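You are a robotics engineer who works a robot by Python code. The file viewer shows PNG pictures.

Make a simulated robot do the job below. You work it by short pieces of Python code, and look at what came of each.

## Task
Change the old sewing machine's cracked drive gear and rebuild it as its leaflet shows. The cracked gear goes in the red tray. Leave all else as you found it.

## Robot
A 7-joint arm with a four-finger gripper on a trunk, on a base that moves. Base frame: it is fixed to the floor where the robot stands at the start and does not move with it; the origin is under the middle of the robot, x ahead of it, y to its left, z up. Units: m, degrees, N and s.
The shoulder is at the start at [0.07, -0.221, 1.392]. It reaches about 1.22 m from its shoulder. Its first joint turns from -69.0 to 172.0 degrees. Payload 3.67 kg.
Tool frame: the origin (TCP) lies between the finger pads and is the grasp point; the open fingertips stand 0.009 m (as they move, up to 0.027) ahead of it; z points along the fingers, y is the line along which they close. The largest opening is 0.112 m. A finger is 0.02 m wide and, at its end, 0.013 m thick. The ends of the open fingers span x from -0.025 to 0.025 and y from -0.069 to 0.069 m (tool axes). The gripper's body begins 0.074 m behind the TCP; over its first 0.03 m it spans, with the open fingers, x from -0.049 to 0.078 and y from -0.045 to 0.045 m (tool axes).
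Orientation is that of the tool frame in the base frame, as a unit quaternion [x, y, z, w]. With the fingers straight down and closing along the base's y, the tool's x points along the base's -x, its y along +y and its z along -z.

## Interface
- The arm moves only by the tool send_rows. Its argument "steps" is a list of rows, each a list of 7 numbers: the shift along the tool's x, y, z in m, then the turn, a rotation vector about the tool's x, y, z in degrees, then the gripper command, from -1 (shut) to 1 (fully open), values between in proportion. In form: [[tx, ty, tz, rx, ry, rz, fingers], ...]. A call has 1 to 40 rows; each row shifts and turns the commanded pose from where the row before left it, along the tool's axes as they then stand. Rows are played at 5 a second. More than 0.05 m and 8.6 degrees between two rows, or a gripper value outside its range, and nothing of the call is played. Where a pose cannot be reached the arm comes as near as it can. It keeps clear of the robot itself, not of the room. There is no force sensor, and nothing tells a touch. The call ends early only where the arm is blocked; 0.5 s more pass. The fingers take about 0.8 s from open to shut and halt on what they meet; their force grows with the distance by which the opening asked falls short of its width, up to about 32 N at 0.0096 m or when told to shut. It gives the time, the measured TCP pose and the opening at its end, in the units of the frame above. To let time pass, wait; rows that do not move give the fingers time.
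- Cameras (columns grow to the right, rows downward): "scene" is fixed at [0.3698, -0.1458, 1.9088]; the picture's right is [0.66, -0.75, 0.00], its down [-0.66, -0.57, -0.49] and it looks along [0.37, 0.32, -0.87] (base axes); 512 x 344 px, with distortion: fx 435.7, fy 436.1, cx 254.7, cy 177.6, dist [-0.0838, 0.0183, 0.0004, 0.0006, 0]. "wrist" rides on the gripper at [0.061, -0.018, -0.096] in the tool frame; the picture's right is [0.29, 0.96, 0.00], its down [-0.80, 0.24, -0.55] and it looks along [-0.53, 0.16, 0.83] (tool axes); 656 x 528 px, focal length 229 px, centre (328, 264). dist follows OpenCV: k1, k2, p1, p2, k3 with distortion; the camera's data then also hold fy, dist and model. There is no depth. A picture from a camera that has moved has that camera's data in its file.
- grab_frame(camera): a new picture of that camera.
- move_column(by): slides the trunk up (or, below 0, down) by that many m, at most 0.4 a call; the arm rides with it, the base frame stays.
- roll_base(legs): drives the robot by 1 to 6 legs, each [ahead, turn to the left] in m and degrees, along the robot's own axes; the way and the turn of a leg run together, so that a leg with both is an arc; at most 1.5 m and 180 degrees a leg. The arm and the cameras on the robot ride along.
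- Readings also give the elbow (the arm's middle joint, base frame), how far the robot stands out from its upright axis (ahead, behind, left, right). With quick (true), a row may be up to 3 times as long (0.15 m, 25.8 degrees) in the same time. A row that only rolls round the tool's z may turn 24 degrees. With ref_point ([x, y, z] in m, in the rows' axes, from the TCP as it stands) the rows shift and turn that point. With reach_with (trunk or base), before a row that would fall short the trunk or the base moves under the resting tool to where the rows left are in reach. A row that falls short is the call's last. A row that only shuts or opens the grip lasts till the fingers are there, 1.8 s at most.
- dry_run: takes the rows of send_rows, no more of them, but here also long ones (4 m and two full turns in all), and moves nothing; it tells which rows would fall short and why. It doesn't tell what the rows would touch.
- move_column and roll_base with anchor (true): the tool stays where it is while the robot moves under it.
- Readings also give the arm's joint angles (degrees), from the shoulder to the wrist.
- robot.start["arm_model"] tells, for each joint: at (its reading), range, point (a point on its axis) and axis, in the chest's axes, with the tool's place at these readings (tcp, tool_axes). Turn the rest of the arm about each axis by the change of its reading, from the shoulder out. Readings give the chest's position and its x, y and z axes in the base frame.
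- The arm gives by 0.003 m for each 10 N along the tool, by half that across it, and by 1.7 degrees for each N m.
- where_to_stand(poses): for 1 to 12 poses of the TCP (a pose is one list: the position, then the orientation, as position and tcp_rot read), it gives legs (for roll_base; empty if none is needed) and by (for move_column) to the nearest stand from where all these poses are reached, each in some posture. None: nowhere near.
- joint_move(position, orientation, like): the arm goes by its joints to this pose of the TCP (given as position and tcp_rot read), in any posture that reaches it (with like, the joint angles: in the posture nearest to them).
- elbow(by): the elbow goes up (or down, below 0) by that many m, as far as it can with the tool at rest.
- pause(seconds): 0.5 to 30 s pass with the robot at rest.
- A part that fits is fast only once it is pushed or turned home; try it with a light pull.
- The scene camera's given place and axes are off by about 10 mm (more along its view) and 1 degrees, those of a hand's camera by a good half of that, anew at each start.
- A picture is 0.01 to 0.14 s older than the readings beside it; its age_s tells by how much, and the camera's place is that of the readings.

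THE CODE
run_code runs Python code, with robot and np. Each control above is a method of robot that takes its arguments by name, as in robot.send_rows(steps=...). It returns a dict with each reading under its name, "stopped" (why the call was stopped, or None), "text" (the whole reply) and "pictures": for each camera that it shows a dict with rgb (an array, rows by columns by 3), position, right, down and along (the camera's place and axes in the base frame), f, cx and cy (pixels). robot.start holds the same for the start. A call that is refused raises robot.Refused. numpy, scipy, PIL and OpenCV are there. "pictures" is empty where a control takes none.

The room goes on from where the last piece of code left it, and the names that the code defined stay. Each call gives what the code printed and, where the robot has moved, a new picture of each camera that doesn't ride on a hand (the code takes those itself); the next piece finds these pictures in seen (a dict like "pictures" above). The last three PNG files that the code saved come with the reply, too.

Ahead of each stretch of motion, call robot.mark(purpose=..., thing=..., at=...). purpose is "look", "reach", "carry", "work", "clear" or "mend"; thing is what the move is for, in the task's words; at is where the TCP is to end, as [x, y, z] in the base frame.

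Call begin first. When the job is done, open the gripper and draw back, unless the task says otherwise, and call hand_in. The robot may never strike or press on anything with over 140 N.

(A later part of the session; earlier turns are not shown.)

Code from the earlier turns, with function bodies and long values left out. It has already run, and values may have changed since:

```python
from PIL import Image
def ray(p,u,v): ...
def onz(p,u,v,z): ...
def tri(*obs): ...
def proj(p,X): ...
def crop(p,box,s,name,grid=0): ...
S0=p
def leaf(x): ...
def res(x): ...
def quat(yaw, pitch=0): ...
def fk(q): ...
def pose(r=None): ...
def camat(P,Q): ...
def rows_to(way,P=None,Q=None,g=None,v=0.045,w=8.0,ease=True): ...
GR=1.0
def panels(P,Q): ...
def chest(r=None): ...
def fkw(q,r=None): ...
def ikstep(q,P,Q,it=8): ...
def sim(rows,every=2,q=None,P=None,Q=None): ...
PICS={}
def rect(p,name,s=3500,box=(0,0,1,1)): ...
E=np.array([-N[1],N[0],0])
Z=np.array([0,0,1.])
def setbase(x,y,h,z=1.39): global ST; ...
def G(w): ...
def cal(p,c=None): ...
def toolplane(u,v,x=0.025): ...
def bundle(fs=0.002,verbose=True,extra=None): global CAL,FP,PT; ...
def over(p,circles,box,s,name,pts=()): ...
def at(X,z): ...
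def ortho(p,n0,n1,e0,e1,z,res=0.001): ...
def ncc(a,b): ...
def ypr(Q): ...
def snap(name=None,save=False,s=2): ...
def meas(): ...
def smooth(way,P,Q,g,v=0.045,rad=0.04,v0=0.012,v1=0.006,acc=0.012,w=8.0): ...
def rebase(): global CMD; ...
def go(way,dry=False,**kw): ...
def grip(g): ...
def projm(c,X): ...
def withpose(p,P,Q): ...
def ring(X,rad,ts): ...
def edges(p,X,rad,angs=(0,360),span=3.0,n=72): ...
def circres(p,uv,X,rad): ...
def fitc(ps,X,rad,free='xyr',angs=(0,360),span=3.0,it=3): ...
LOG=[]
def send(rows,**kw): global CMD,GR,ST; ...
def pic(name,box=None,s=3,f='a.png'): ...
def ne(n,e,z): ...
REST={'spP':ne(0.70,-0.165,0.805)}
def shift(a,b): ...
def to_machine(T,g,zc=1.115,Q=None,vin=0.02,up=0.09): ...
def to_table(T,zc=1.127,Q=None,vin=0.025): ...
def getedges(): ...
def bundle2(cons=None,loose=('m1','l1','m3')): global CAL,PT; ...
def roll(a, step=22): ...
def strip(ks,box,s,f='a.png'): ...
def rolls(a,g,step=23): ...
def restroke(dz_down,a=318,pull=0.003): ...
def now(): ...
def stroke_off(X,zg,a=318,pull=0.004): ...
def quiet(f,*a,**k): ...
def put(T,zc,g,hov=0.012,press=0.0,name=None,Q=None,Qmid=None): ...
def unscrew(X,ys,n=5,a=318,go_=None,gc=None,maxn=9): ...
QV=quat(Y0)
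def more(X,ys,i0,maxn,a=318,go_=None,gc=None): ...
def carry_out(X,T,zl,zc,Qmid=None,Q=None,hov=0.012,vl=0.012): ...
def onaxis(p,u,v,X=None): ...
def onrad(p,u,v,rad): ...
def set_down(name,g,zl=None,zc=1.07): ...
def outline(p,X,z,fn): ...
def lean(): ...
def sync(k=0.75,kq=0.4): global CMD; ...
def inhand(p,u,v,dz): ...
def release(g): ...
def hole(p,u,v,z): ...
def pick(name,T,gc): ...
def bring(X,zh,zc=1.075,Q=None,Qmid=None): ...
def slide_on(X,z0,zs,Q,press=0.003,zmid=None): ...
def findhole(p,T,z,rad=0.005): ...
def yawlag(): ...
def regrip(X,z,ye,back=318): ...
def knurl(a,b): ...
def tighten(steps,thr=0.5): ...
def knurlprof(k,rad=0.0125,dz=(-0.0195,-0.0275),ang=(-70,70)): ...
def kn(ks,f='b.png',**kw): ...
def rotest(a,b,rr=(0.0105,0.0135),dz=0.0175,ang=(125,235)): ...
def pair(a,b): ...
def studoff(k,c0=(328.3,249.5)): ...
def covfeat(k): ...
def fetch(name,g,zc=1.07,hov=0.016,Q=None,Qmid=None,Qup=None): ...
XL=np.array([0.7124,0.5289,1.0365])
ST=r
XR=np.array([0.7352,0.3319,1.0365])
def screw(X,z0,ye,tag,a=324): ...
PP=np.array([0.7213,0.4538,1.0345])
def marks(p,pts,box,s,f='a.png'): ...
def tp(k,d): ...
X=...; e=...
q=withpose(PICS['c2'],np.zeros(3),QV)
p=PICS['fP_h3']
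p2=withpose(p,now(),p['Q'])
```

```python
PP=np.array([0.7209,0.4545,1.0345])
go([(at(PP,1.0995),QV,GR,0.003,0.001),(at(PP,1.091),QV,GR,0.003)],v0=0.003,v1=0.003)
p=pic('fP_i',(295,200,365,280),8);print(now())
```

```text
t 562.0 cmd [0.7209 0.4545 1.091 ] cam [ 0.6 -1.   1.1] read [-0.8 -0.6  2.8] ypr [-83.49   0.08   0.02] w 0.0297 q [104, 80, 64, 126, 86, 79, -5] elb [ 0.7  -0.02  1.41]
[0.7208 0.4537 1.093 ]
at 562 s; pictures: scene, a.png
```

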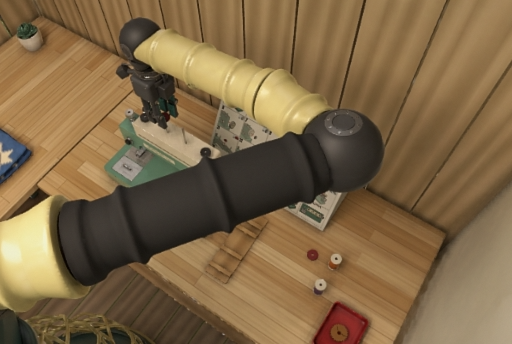

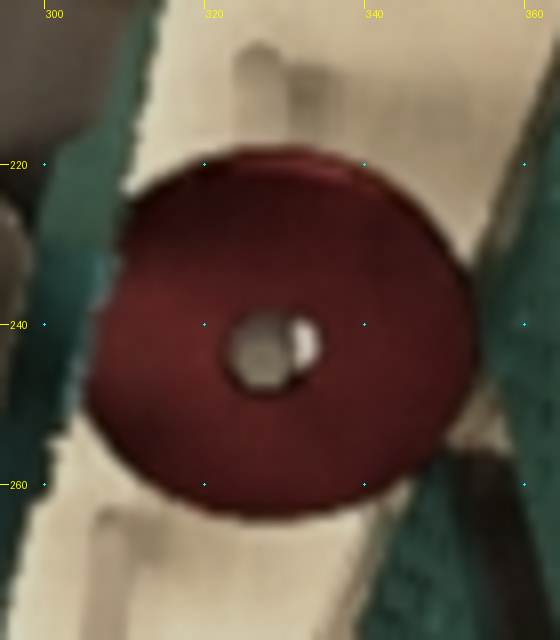

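```python
sync(0.7,0.3)
PP=np.array([0.7204,0.4538,1.0345])
go([(at(PP,1.085),QV,GR,0.006,0.001),(at(PP,1.0335),QV,GR,0.011)],v0=0.005,v1=0.003)
pic('fP_s');print(now())
robot.mark(purpose="clear",thing="felt",at=at(PP,1.12).tolist())
release(G(0.042));pic('fP_r');strip(['f6','fP_s','fP_r'],(285,200,375,330),5)
```

```text
t 563.7 cmd [0.7204 0.4538 1.0335] cam [0.4 0.2 2.4] read [ 0.1 -1.1  2.5] ypr [-83.48   0.16   0.11] w 0.0297 q [101, 78, 61, 124, 81, 73, -4] elb [ 0.7  -0.01  1.4 ]
[0.7207 0.4534 1.0359]
t 564.8 cmd [0.7204 0.4538 1.0354] cam [ 0.4 -0.9 -0.9] read [ 0.5 -0.7  2.1] ypr [-83.37   0.     0.04] w 0.0425 q [101, 78, 61, 124, 81, 73, -4] elb [ 0.71 -0.01  1.4 ]
at 565 s; pictures: scene, a.png
```

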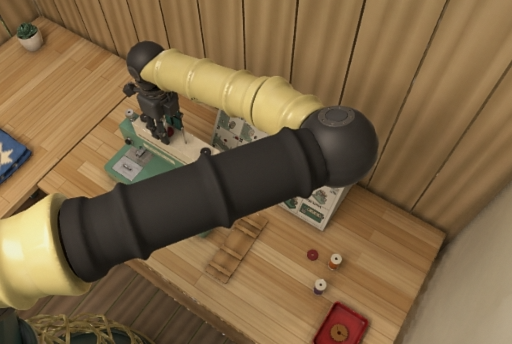

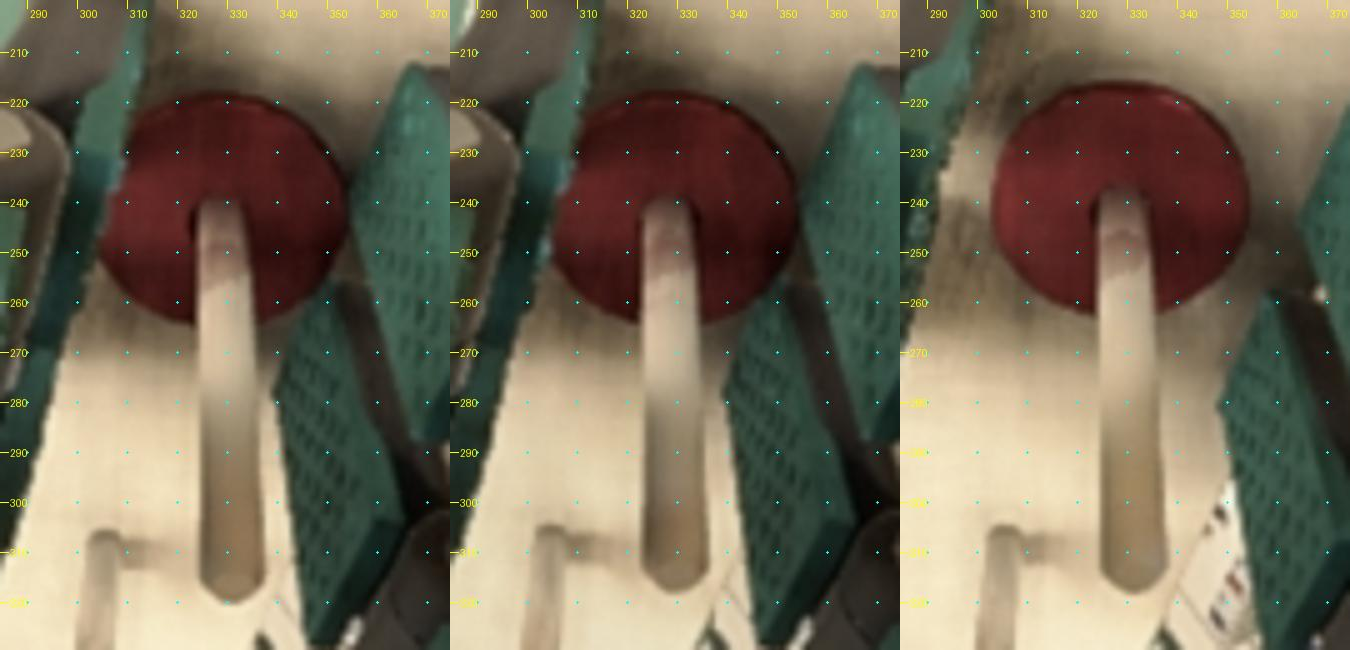

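```python
robot.mark(purpose="reach",thing="second felt",at=REST['fO'].tolist())
p=fetch('fO',G(0.042),zc=1.12,hov=0.014);print([round(float(x@E),3) for x in fkw(ST['joint angles'])[2]])
H,_=fitc(p,at(REST['fO'],0.762),0.016,'xy');print(H,REST['fO'])
```

```text
t 570.0 cmd [0.7868 0.006  0.7997] cam [-2.   0.7  1.2] read [-1.2 -0.7  0.8] ypr [-83.39  -0.04   0.12] w 0.0425 q [106, 116, 39, 104, 70, 57, -53] elb [ 0.46 -0.23  1.3 ]
lean 1.03
[0.253, 0.186, 0.035, -0.307, -0.263, -0.103, -0.103]
  fit [0.7856 0.0082 0.762 ] r 0.0160 n [71] mad 0.18 mm
[0.7856 0.0082 0.762 ] [0.7868 0.006  0.7857]
at 570 s; pictures: scene
```

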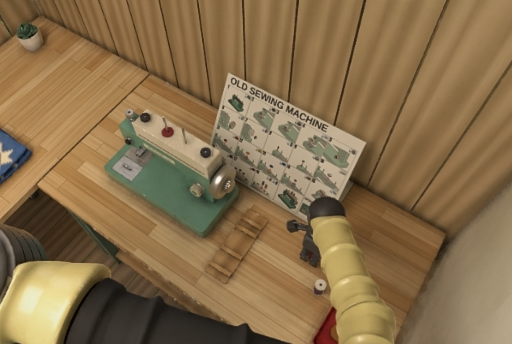

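```python
def elbow(by):
    global ST
    r=robot.elbow(by=by);ST=r;print(r['stopped'],r['joint angles'],r['elbow'],'lean',lean())
    Pm,Qm=meas();Pr,Qr=pose();LOG.append((CMD[0],CMD[1],Pm,Qm,Pr,Qr));print((Pm-CMD[0])*1000,(Pr-CMD[0])*1000,ypr(Qm));sync(0.8,0.6)
robot.mark(purpose="mend",thing="elbow in, to keep the robot upright",at=CMD[0].tolist())
elbow(-0.16)
robot.mark(purpose="reach",thing="second felt",at=REST['fO'].tolist())
p=pic('fO_p2');H,_=fitc(p,at(H,0.762),0.016,'xy');print(H)
pick('fO',at(H,0.7852)-np.array([0,0.0006,0]),G(0.024));print(now())
assert 0.028<ST['gripper_width']<0.033
PO=np.array([0.7276,0.3938,1.0345])
robot.mark(purpose="carry",thing="second felt",at=PO.tolist())
go([(CMD[0]+0.09*Z,QV,GR,0.025,0.035),(np.array([0.735,0.20,1.12]),QV,GR,None,0.08),(at(PO,1.12),QV,GR,None,0.012),(at(PO,1.106),QV,GR,0.01)],v0=0.004,v1=0.005);sync(0.8,0.6)
p=pic('fO_h2');strip(['f4','fO_h2'],(270,90,390,300),4)
for k in ('f4','fO_h2'):
    q=PICS[k];print(k,(fitc(q,q['P']-0.024*Z,0.016,'xy')[0]-q['P'])*1000);fitc(q,at(PP,1.0095),0.016,'xyz',angs=(0,290))
```

```text
None [131.3, 133.4, 37.2, 101.3, 59.0, 77.5, -66.1] [0.3629, -0.1997, 1.1452] lean -0.01
[-3.2234  1.6324  1.3489] [-1.486   1.2155  0.1583] [-83.43   0.02   0.03]
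  fit [0.7867 0.0073 0.762 ] r 0.0160 n [72] mad 0.22 mm
[0.7867 0.0073 0.762 ]
t 573.0 cmd [0.7867 0.0067 0.7852] cam [ 1.5 -1.   1.4] read [ 1.9 -1.5  2.7] ypr [-83.4   -0.01   0.03] w 0.0301 q [132, 133, 36, 100, 58, 77, -67] elb [ 0.37 -0.2   1.14]
[0.7884 0.0055 0.7873]
t 577.9 cmd [0.7276 0.3938 1.106 ] cam [ 4.4 -1.2 -1.2] read [ 4.2 -0.6 -0.6] ypr [-83.37  -0.09  -0.01] w 0.0301 q [131, 87, 39, 127, 86, 81, -11] elb [ 0.66 -0.08  1.4 ]
  fit [0.7285 0.3948 1.0862] r 0.0160 n [64] mad 0.15 mm
f4 [ -0.4009   1.0832 -24.    ]
  fit [0.7214 0.4546 1.0074] r 0.0160 n [72] mad 0.01 mm
  fit [0.7307 0.395  1.0813] r 0.0160 n [67] mad 0.21 mm
fO_h2 [ -0.3323   1.9102 -24.    ]
  fit [0.7205 0.454  1.0091] r 0.0160 n [72] mad 0.07 mm
at 578 s; pictures: scene, a.png
```

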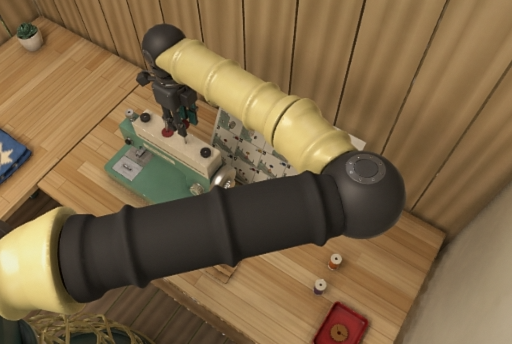

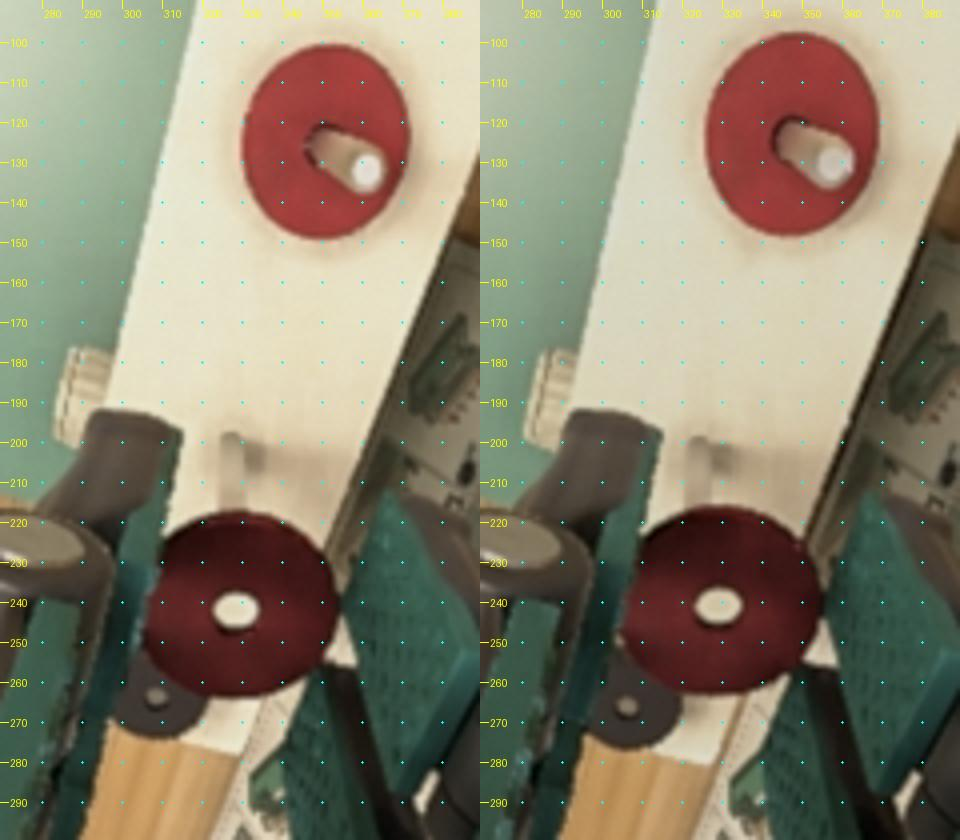

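```python
PO=np.array([0.7277,0.3928,1.0345])
go([(at(PO,1.1035),QV,GR,0.004,0.001),(at(PO,1.0995),QV,GR,0.003)],v0=0.004,v1=0.003)
p=pic('fO_h3');print(now());fitc(p,at(PP,1.0095),0.016,'xyz',angs=(0,290));strip(['fP_h3','fO_h3'],(310,195,346,260),12)
```

```text
t 578.8 cmd [0.7277 0.3928 1.0995] cam [ 0.7 -2.  -1. ] read [ 0.3 -0.9 -0.9] ypr [-83.45  -0.08   0.06] w 0.0301 q [131, 87, 39, 128, 85, 81, -10] elb [ 0.66 -0.08  1.4 ]
[0.7282 0.3914 1.0986]
  fit [0.7204 0.4547 1.0081] r 0.0160 n [72] mad 0.07 mm
at 579 s; pictures: scene, a.png
```

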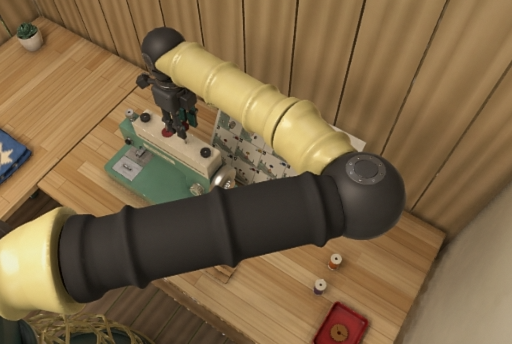

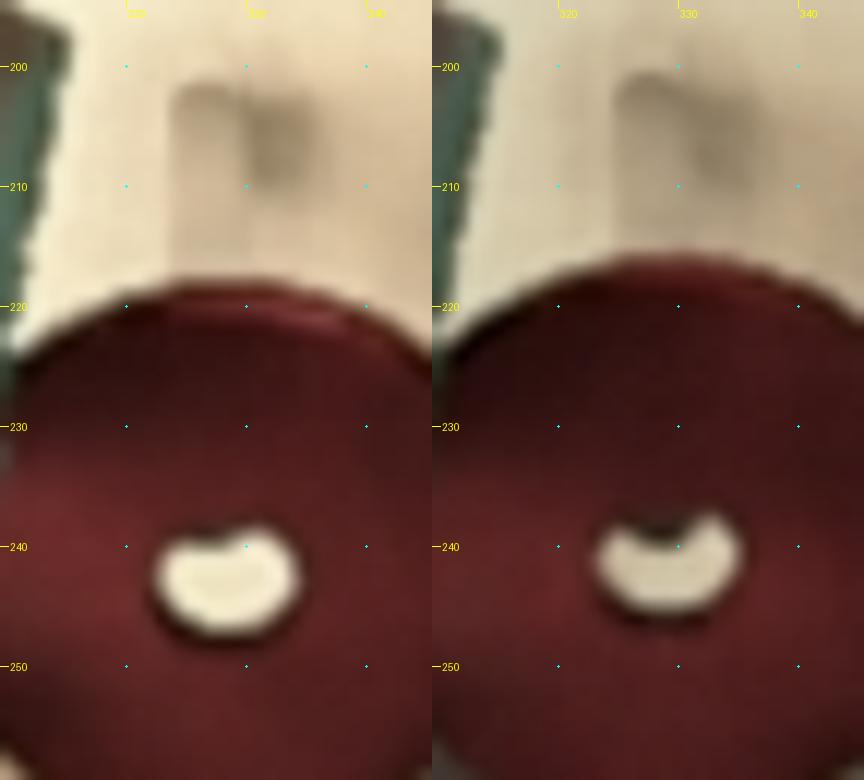

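```python
PO=np.array([0.7276,0.3932,1.0345])
go([(at(PO,1.0905),QV,GR,0.003)],v0=0.003,v1=0.003)
p=pic('fO_i',(295,200,365,280),7);print(now())
```

```text
t 580.0 cmd [0.7276 0.3932 1.0905] cam [ 1.  -1.2 -1.4] read [ 0.4 -0.2 -1.6] ypr [-83.45   0.02  -0.01] w 0.0301 q [130, 87, 38, 127, 84, 80, -10] elb [ 0.66 -0.08  1.4 ]
[0.7283 0.3925 1.089 ]
at 580 s; pictures: scene, a.png
```

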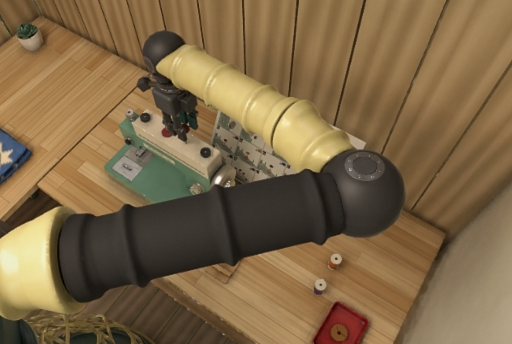

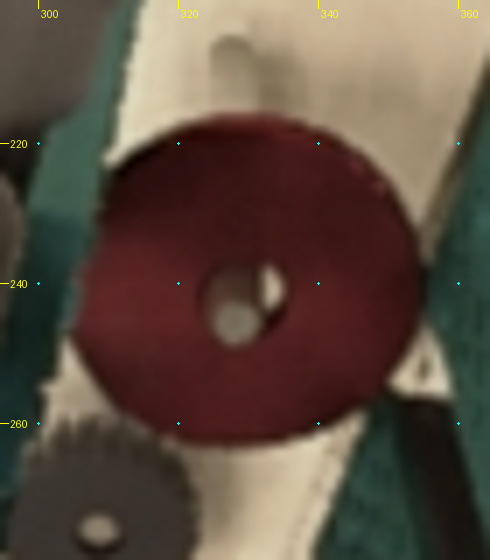

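```python
sync(0.7,0.3)
PO=np.array([0.7277,0.3925,1.0345])
go([(at(PO,1.082),QV,GR,0.006,0.001),(at(PO,1.0338),QV,GR,0.011)],v0=0.005,v1=0.003)
pic('fO_s');print(now())
robot.mark(purpose="clear",thing="second felt",at=at(PO,1.12).tolist())
release(G(0.044));pic('fO_r');strip(['f3','fO_s','fO_r'],(285,200,375,330),4,'b.png')
robot.mark(purpose="reach",thing="orange spool",at=REST['spO'].tolist())
T=REST['spO'];g=G(0.05)
way=[(at(CMD[0],1.12),QV,GR,0.03,0.018),(np.array([0.735,0.20,1.12]),QV,g,None,0.08),(T+0.115*Z,QV,g,None,0.04),(T+0.05*Z,QV,g,0.025)]
sim(go(way,dry=True),4)
go(way,v1=0.008);sync();print('lean',lean(),[round(float(x@E),3) for x in fkw(ST['joint angles'])[2]])
p=pic('spO_p');H,_=fitc(p,at(T,0.809),0.0148,'xy',angs=(150,390),span=5);print(H,T);over(p,[(H,0.0148,'lime')],(240,150,420,380),3,'a.png')
```

```text
t 581.6 cmd [0.7277 0.3925 1.0338] cam [ 1.2 -0.3  1.2] read [ 0.6 -0.5  1.3] ypr [-83.42  -0.12   0.05] w 0.0301 q [126, 84, 35, 126, 81, 72, -9] elb [ 0.67 -0.06  1.41]
[0.7286 0.3921 1.0351]
t 582.2 cmd [0.7277 0.3925 1.0338] cam [0.3 0.3 0.5] read [ 0.2 -0.3  0.8] ypr [-83.95  -0.08   0.06] w 0.0439 q [126, 84, 35, 126, 81, 72, -8] elb [ 0.67 -0.06  1.41]
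1 [0.728 0.392 1.052] [127.  85.  36. 127.  82.  74.  -9.] elb [ 0.67 -0.07  1.41] 0.0
5 [0.73  0.325 1.121] [135. 100.  43. 130.  83.  93. -17.] elb [ 0.6  -0.14  1.32] 0.0
9 [0.743 0.159 1.086] [130. 123.  56. 128.  74. 103. -41.] elb [ 0.44 -0.2   1.21] 0.0
13 [0.776 0.025 0.98 ] [126. 132.  55. 115.  66.  94. -61.] elb [ 0.36 -0.22  1.18] 0.0
17 [ 0.796 -0.056  0.882] [126. 135.  50. 102.  63.  84. -72.] elb [ 0.35 -0.22  1.17] 0.0
19 [ 0.796 -0.056  0.849] [128. 135.  47. 100.  62.  82. -72.] elb [ 0.35 -0.21  1.16] 0.0
t 587.1 cmd [ 0.8004 -0.0546  0.8477] cam [-1.6  0.8  2.5] read [-2.1  0.3  1.2] ypr [-83.87  -0.13   0.09] w 0.0496 q [128, 134, 46, 100, 62, 82, -72] elb [ 0.35 -0.21  1.16]
lean 0.25 [0.269, 0.202, 0.061, -0.263, -0.253, -0.163, -0.163]
  fit [ 0.8003 -0.055   0.809 ] r 0.0148 n [72] mad 0.19 mm
[ 0.8003 -0.055   0.809 ] [ 0.8004 -0.0546  0.7977]
at 587 s; pictures: scene, b.png, a.png
```

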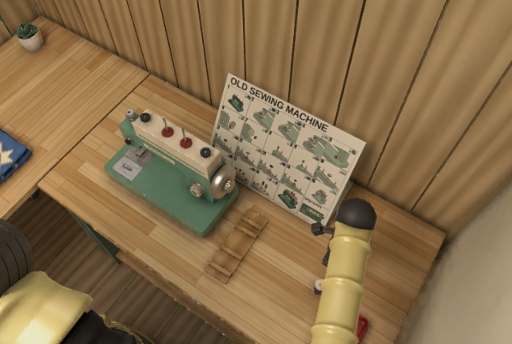

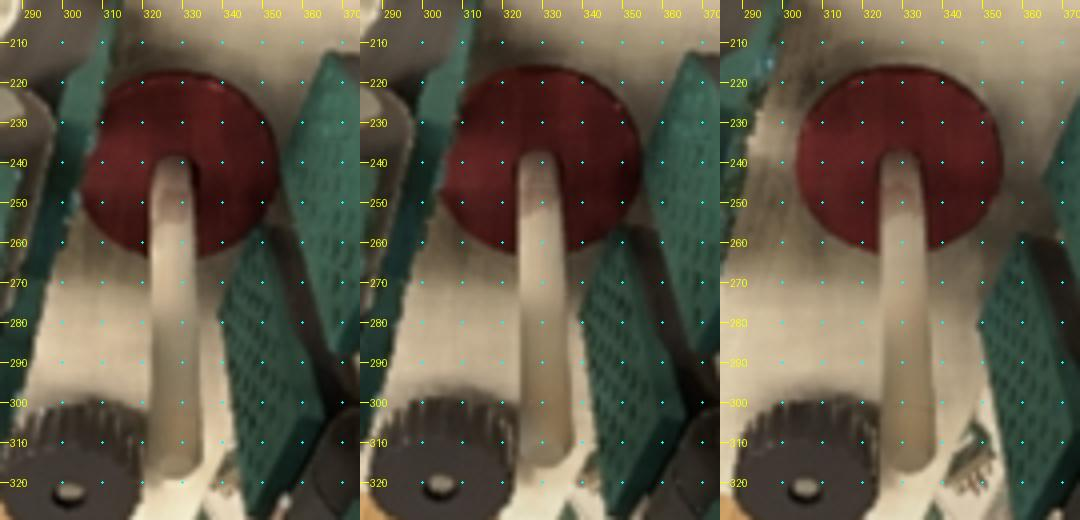

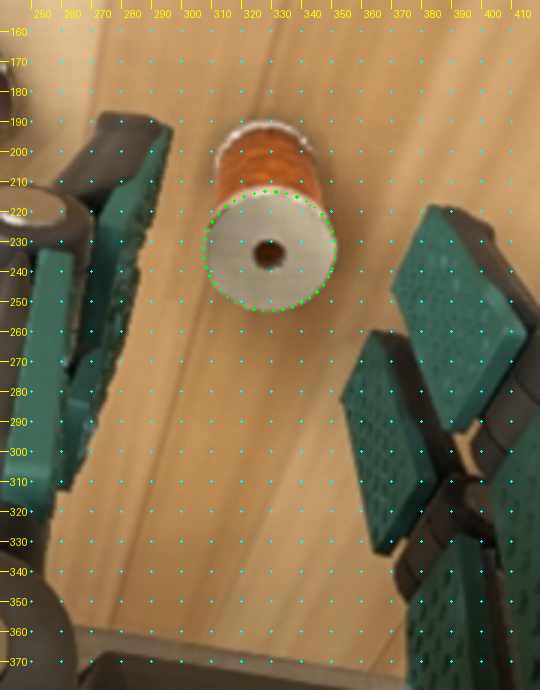

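```python
send(go([(at(H,0.7985),QV,G(0.044),0.014)],dry=True,v0=0.008,v1=0.004)+[[0,0,0,0,0,0,G(0.021)]]);pic('spO_g2');print(now(),lean())
assert 0.025<ST['gripper_width']<0.032
PO=np.array([0.7280,0.3937,1.051])
robot.mark(purpose="carry",thing="orange spool",at=PO.tolist())
go([(CMD[0]+0.10*Z,QV,GR,0.025,0.035),(np.array([0.735,0.20,1.135]),QV,GR,None,0.08),(at(PO,1.135),QV,GR,None,0.012),(at(PO,1.119),QV,GR,0.01)],v0=0.004,v1=0.005);sync(0.8,0.6)
p=pic('spO_h2')
def spoolinhand(k):
    q=PICS[k];t,_=fitc(q,q['P']+0.0115*Z,0.0148,'xy',angs=(150,390));b,_=fitc(q,q['P']-0.0385*Z,0.0148,'xy',angs=(50,150));print(k,'top',(t-q['P'])*1000,'bottom',(b-q['P'])*1000);return t,b
for k in ('spP_held','spP_up'): spoolinhand(k)
t,b=spoolinhand('spO_h2');fitc(p,at(PP,1.0095),0.016,'xyz',angs=(0,290))
over(p,[(t,0.0148,'lime'),(b,0.0148,'cyan'),(at(PO,1.0095),0.016,'yellow')],(280,90,390,320),4,'a.png')
```

```text
t 589.5 cmd [ 0.8003 -0.055   0.7985] cam [-0.3  0.2  0. ] read [ 0.1 -0.1 -0.6] ypr [-83.38   0.03  -0.18] w 0.0278 q [130, 134, 41, 96, 61, 77, -74] elb [ 0.36 -0.2   1.15]
[ 0.8002 -0.0549  0.7982] 0.11
t 594.1 cmd [0.728  0.3937 1.119 ] cam [ 3.1 -0.9 -2.4] read [ 3.6 -0.4 -0.9] ypr [-83.29  -0.04  -0.01] w 0.0278 q [125, 88, 47, 128, 86, 83, -11] elb [ 0.65 -0.08  1.4 ]
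  fit [0.7234 0.4525 1.0635] r 0.0148 n [68] mad 0.15 mm
  fit [0.7222 0.4546 1.0135] r 0.0148 n [71] mad 0.08 mm
spP_held top [ 0.7956 -1.0894 11.5   ] bottom [ -0.356    1.0416 -38.5   ]
  fit [0.7234 0.4525 1.1385] r 0.0148 n [67] mad 0.18 mm
  fit [0.723  0.4534 1.0885] r 0.0148 n [71] mad 0.17 mm
spP_up top [ 0.8369 -1.078  11.5   ] bottom [  0.3869  -0.236  -38.5   ]
  fit [0.7317 0.3931 1.1292] r 0.0148 n [65] mad 0.13 mm
  fit [0.7314 0.3944 1.0792] r 0.0148 n [66] mad 0.22 mm
spO_h2 top [ 0.9862 -0.0414 11.5   ] bottom [  0.7212   1.2301 -38.5   ]
  fit [0.7216 0.454  1.0088] r 0.0160 n [72] mad 0.07 mm
at 594 s; pictures: scene, a.png
```

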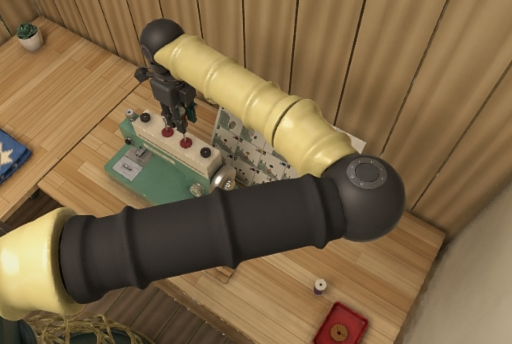

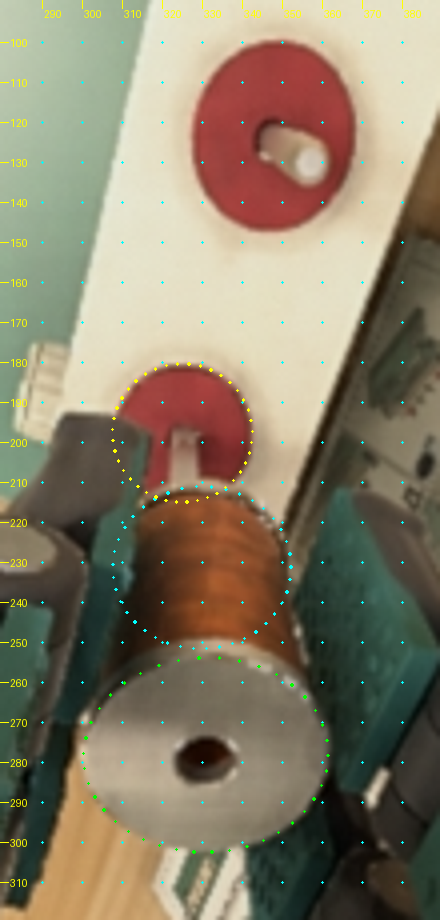

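```python
PO=np.array([0.7280,0.3933,1.051])
go([(at(PO,1.1155),QV,GR,0.003,0.001),(at(PO,1.104),QV,GR,0.003)],v0=0.003,v1=0.003)
p=pic('spO_i');print(now());fitc(p,at(PP,1.0095),0.016,'xyz',angs=(0,290));t,b=spoolinhand('spO_i')
strip(['spO_h2','spO_i'],(290,170,375,315),4)
```

```text
t 595.4 cmd [0.728  0.3933 1.104 ] cam [-0.2  0.1  0.3] read [-0.5 -0.3  0.5] ypr [-83.4   -0.18  -0.01] w 0.0278 q [124, 87, 46, 128, 85, 82, -10] elb [ 0.66 -0.08  1.4 ]
[0.7276 0.3932 1.1044]
  fit [0.7214 0.4549 1.0067] r 0.0160 n [72] mad 0.08 mm
  fit [0.729  0.3936 1.1155] r 0.0148 n [65] mad 0.16 mm
  fit [0.7285 0.3942 1.0655] r 0.0148 n [61] mad 0.16 mm
spO_i top [ 0.9766  0.2896 11.5   ] bottom [  0.4805   0.9484 -38.5   ]
at 595 s; pictures: scene, a.png
```

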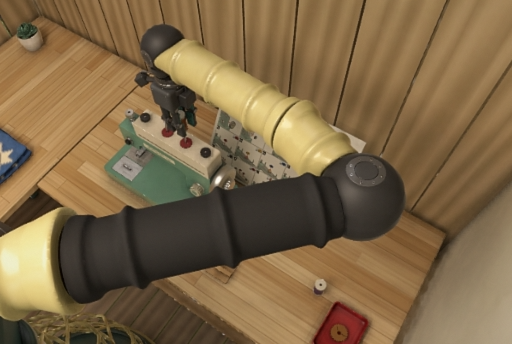

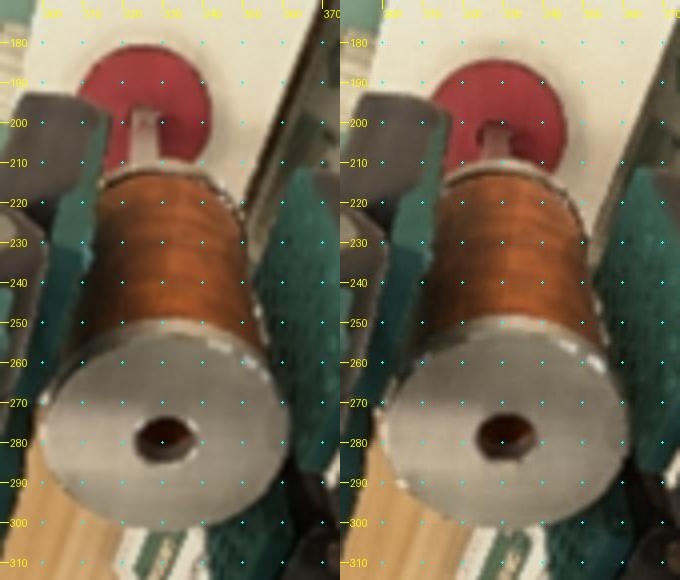

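```python
go([(at(PO,1.090),QV,GR,0.006)],v0=0.004,v1=0.006)
assert now()[2]<1.0925
go([(at(PO,1.0485),QV,GR,0.01)],v0=0.006,v1=0.003)
p=pic('spO_s');print(now());strip(['g2','spO_s'],(280,180,385,335),4)
```

```text
t 596.3 cmd [0.728  0.3933 1.09  ] cam [-1.6  0.  -0.2] read [-0.9  0.   0.1] ypr [-83.29  -0.06  -0.11] w 0.0278 q [123, 87, 45, 128, 84, 80, -10] elb [ 0.66 -0.08  1.4 ]
t 597.6 cmd [0.728  0.3933 1.0485] cam [-1.3 -1.3  1.2] read [-0.3  0.1  1.5] ypr [-83.73   0.1    0.1 ] w 0.0278 q [120, 86, 43, 127, 81, 75, -9] elb [ 0.67 -0.07  1.4 ]
[0.7272 0.3927 1.0499]
at 598 s; pictures: scene, a.png
```

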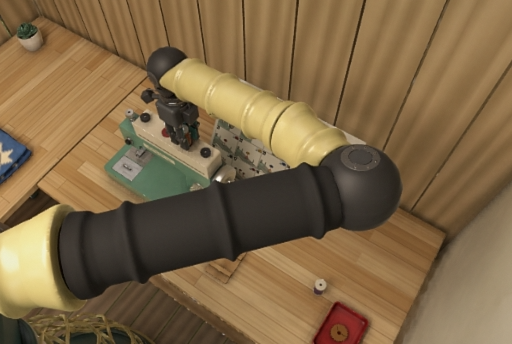

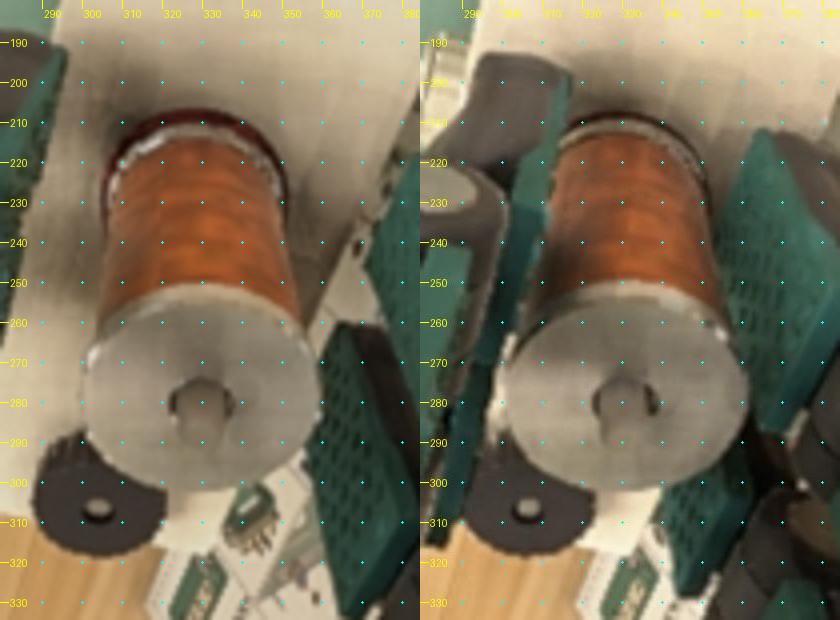

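```python
robot.mark(purpose="clear",thing="orange spool",at=at(PO,1.125).tolist())
release(G(0.05));pic('spO_r')
robot.mark(purpose="reach",thing="purple spool",at=REST['spP'].tolist())
T=REST['spP'];g=G(0.05)
way=[(at(CMD[0],1.13),QV,GR,0.03,0.018),(np.array([0.735,0.20,1.125]),QV,g,None,0.08),(T+0.115*Z,QV,g,None,0.04),(T+0.05*Z,QV,g,0.025)]
go(way,v1=0.008);sync();print('lean',lean(),[round(float(x@E),3) for x in fkw(ST['joint angles'])[2]])
p=pic('spP_p');H,_=fitc(p,at(T,0.809),0.0148,'xy',angs=(150,390),span=5);print(H,T)
assert np.linalg.norm((H-T)[:2])<0.003
send(go([(at(H,0.7985),QV,G(0.044),0.014)],dry=True,v0=0.008,v1=0.004)+[[0,0,0,0,0,0,G(0.021)]]);pic('spP_g2');print(now(),lean())
assert 0.025<ST['gripper_width']<0.032
PP=np.array([0.7208,0.4538,1.051])
robot.mark(purpose="carry",thing="purple spool",at=PP.tolist())
go([(CMD[0]+0.10*Z,QV,GR,0.025,0.035),(np.array([0.735,0.20,1.137]),QV,GR,None,0.08),(at(PP,1.137),QV,GR,None,0.012),(at(PP,1.119),QV,GR,0.01)],v0=0.004,v1=0.005);sync(0.8,0.6)
p=pic('spP_h2');t,b=spoolinhand('spP_h2');F,_=fitc(p,at(PP,1.0095),0.016,'xy',angs=(20,170));fitc(p,at(XL,1.020),0.0133,'xyz')
over(p,[(t,0.0148,'lime'),(b,0.0148,'cyan'),(F,0.016,'yellow')],(280,70,390,320),3.5,'a.png');strip(['g2','spO_r'],(280,180,385,335),3,'b.png')
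```

```text
t 598.4 cmd [0.728  0.3933 1.0485] cam [-1.5  0.3 -0.7] read [-1.2  0.  -0.9] ypr [-83.79   0.1    0.21] w 0.0498 q [120, 86, 42, 127, 81, 75, -9] elb [ 0.67 -0.07  1.4 ]
t 602.7 cmd [ 0.717  -0.0654  0.8479] cam [-1.3 -0.9 -0. ] read [-2.7 -0.3  1.3] ypr [-83.73   0.06   0.16] w 0.0498 q [108, 134, 48, 109, 68, 68, -66] elb [ 0.31 -0.26  1.26]
lean 0.04 [0.271, 0.204, 0.052, -0.3, -0.28, -0.166, -0.166]
  fit [ 0.7182 -0.0644  0.809 ] r 0.0148 n [72] mad 0.10 mm
[ 0.7182 -0.0644  0.809 ] [ 0.717  -0.0654  0.7979]
t 604.6 cmd [ 0.7182 -0.0644  0.7985] cam [-0.6  0.3  0.3] read [-0.3 -1.   0.9] ypr [-83.67  -0.15   0.16] w 0.0278 q [112, 132, 42, 104, 66, 64, -66] elb [ 0.33 -0.25  1.24]
[ 0.7177 -0.0647  0.7991] 0.05
t 609.5 cmd [0.7208 0.4538 1.119 ] cam [0.3 1.4 0.5] read [-0.7  2.3 -0.9] ypr [-83.7   -0.11   0.13] w 0.0278 q [111, 79, 60, 126, 88, 81, -4] elb [ 0.7  -0.02  1.42]
  fit [0.7215 0.4553 1.1303] r 0.0148 n [61] mad 0.17 mm
  fit [0.721  0.4558 1.0803] r 0.0148 n [69] mad 0.08 mm
spP_h2 top [ 0.8258  0.0059 11.5   ] bottom [  0.3732   0.5425 -38.5   ]
  fit [0.7205 0.4532 1.0095] r 0.0160 n [72] mad 0.11 mm
  fit [0.7124 0.5283 1.0186] r 0.0133 n [72] mad 0.16 mm
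at 609 s; pictures: scene, a.png, b.png
```

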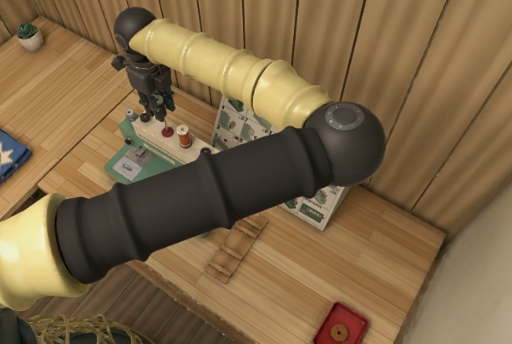

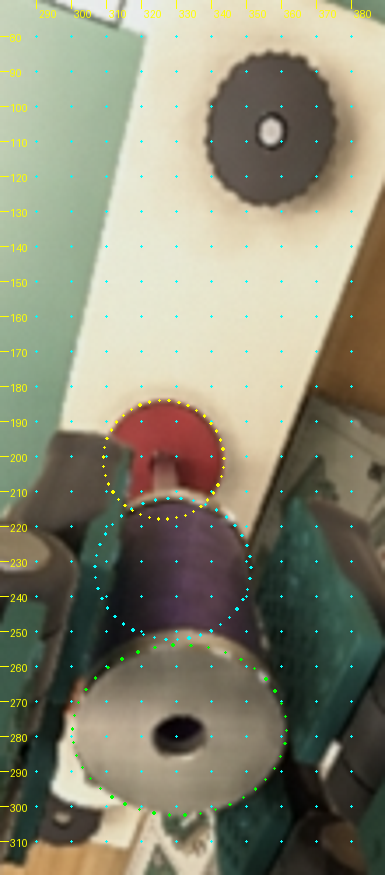

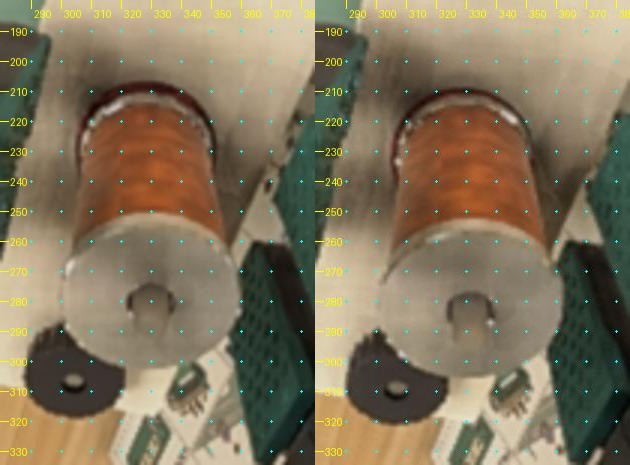

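```python
PP=np.array([0.7204,0.4531,1.051])
go([(at(PP,1.1155),QV,GR,0.003,0.001),(at(PP,1.101),QV,GR,0.0035)],v0=0.003,v1=0.004)
p=pic('spP_i');print(now());t,b=spoolinhand('spP_i')
assert now()[2]<1.1035 and abs(t[1]-p['P'][1])<0.0015
go([(at(PP,1.0485),QV,GR,0.009)],v0=0.004,v1=0.003)
p=pic('spP_s');print(now());strip(['spP_held','spP_s'],(270,180,385,385),3.5)
```

```text
t 610.9 cmd [0.7204 0.4531 1.101 ] cam [-0.5 -0.7 -0.7] read [ 0.1 -0.4 -0.3] ypr [-83.23   0.12  -0.08] w 0.0278 q [110, 80, 59, 126, 86, 79, -5] elb [ 0.7  -0.02  1.42]
[0.7202 0.4525 1.1005]
  fit [0.7212 0.4533 1.1125] r 0.0148 n [68] mad 0.16 mm
  fit [0.7206 0.4535 1.0625] r 0.0148 n [60] mad 0.21 mm
spP_i top [ 0.819   0.1851 11.5   ] bottom [  0.2479   0.4187 -38.5   ]
t 612.6 cmd [0.7204 0.4531 1.0485] cam [ 0.6 -0.5  2.2] read [-0.5 -0.3  2.4] ypr [-83.14   0.14   0.08] w 0.0278 q [103, 79, 60, 125, 82, 74, -4] elb [ 0.7  -0.01  1.41]
[0.7205 0.4527 1.0508]
at 613 s; pictures: scene, a.png
```

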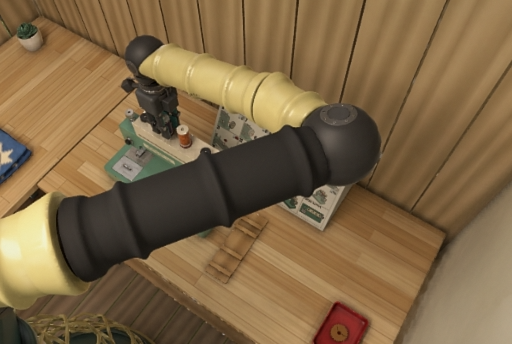

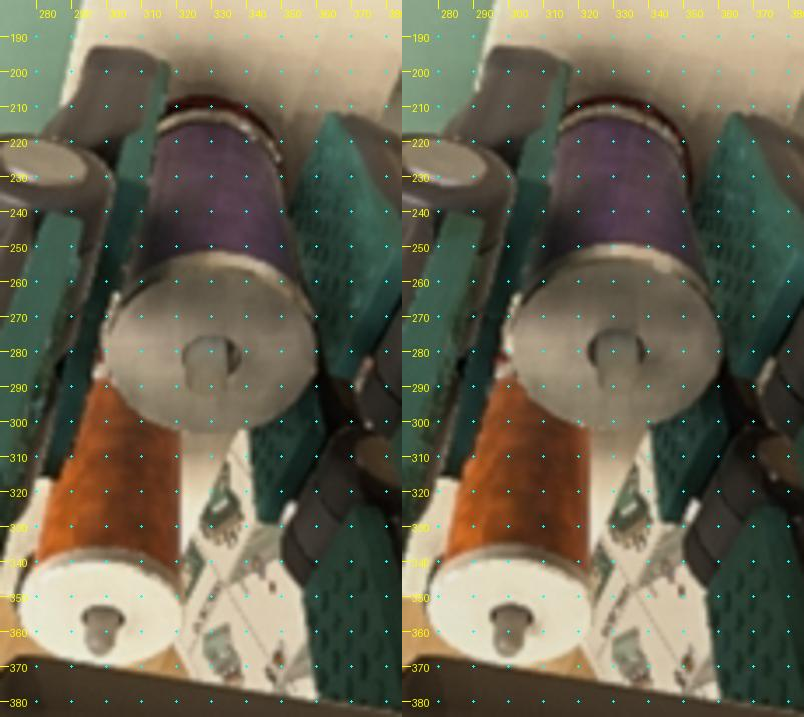

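```python
END=np.array([0.61,0.60,1.19])
robot.mark(purpose="clear",thing="sewing machine",at=END.tolist())
release(G(0.05))
go([(at(PP,1.14),QV,GR,0.03,0.025),(END,QV,1.0,0.04)],v1=0.01);print(lean())
p=pic('end',(200,40,520,400),3.4)
S3=robot.grab_frame(camera='scene')['pictures']['scene']
a=np.vstack([S0['rgb'][60:344,80:460],S3['rgb'][60:344,80:460]]);Image.fromarray(a).resize((760,1136),Image.BICUBIC).save('b.png')
```

```text
t 613.3 cmd [0.7204 0.4531 1.0503] cam [-2.1  1.3  0.1] read [-1.   0.7  0.4] ypr [-83.17   0.11   0.07] w 0.0496 q [103, 78, 60, 125, 82, 74, -4] elb [ 0.7  -0.01  1.41]
t 615.8 cmd [0.61 0.6  1.19] cam [ 0.3 -1.   1. ] read [ 0.6 -0.6 -0.4] ypr [-83.38  -0.11   0.13] w 0.112 q [111, 59, 68, 128, 96, 80, 15] elb [0.75 0.14 1.49]
0.02
at 616 s; pictures: scene, a.png, b.png
```

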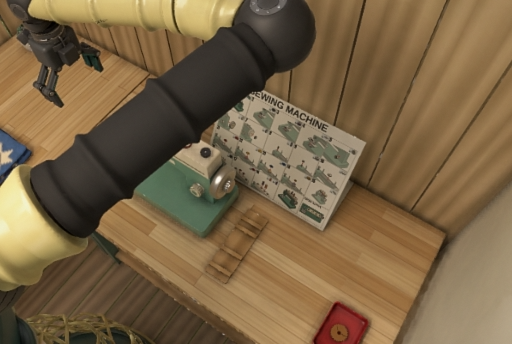

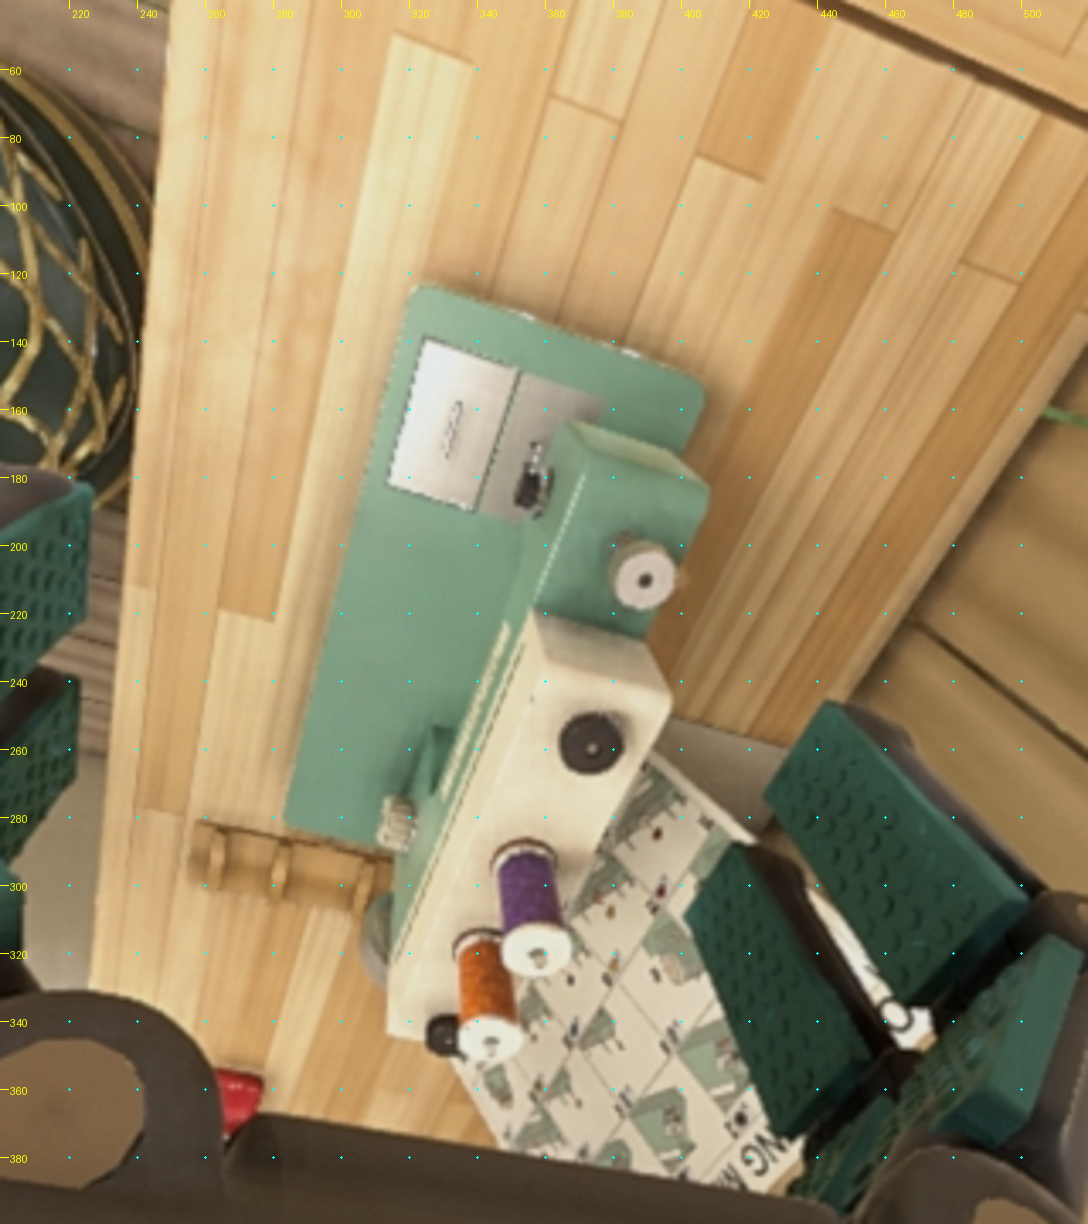

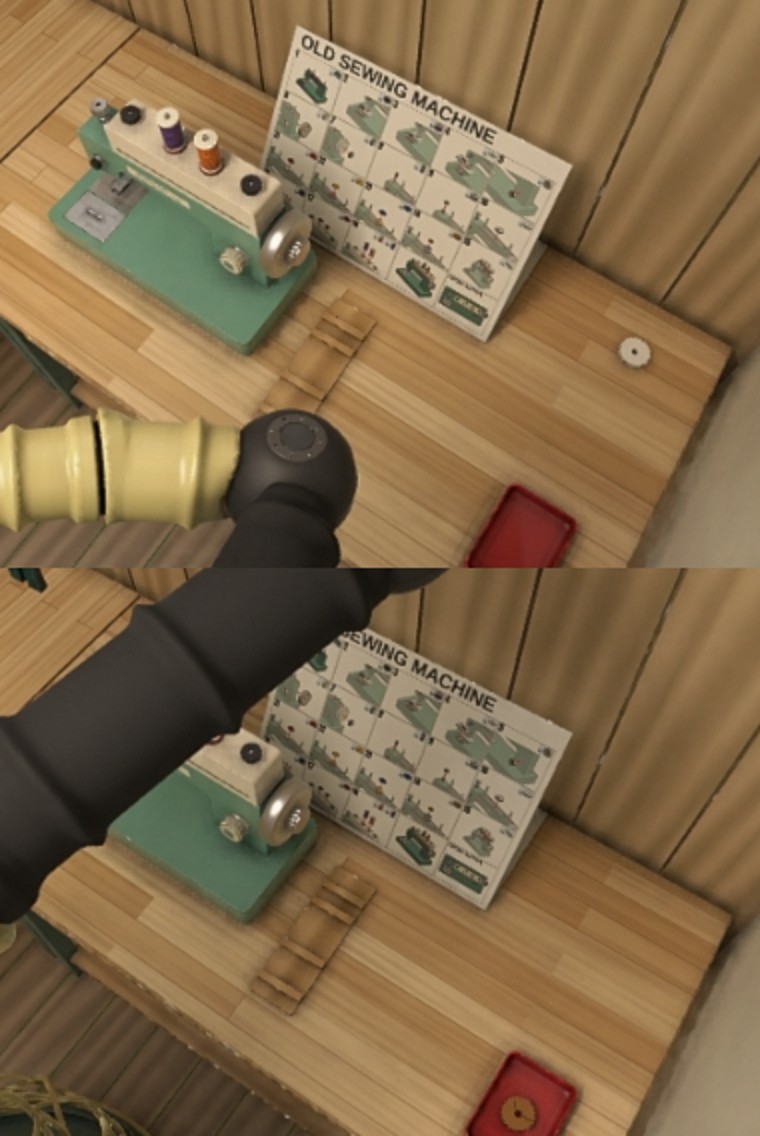

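Request:
hand_in()

```text
Handed in.
```

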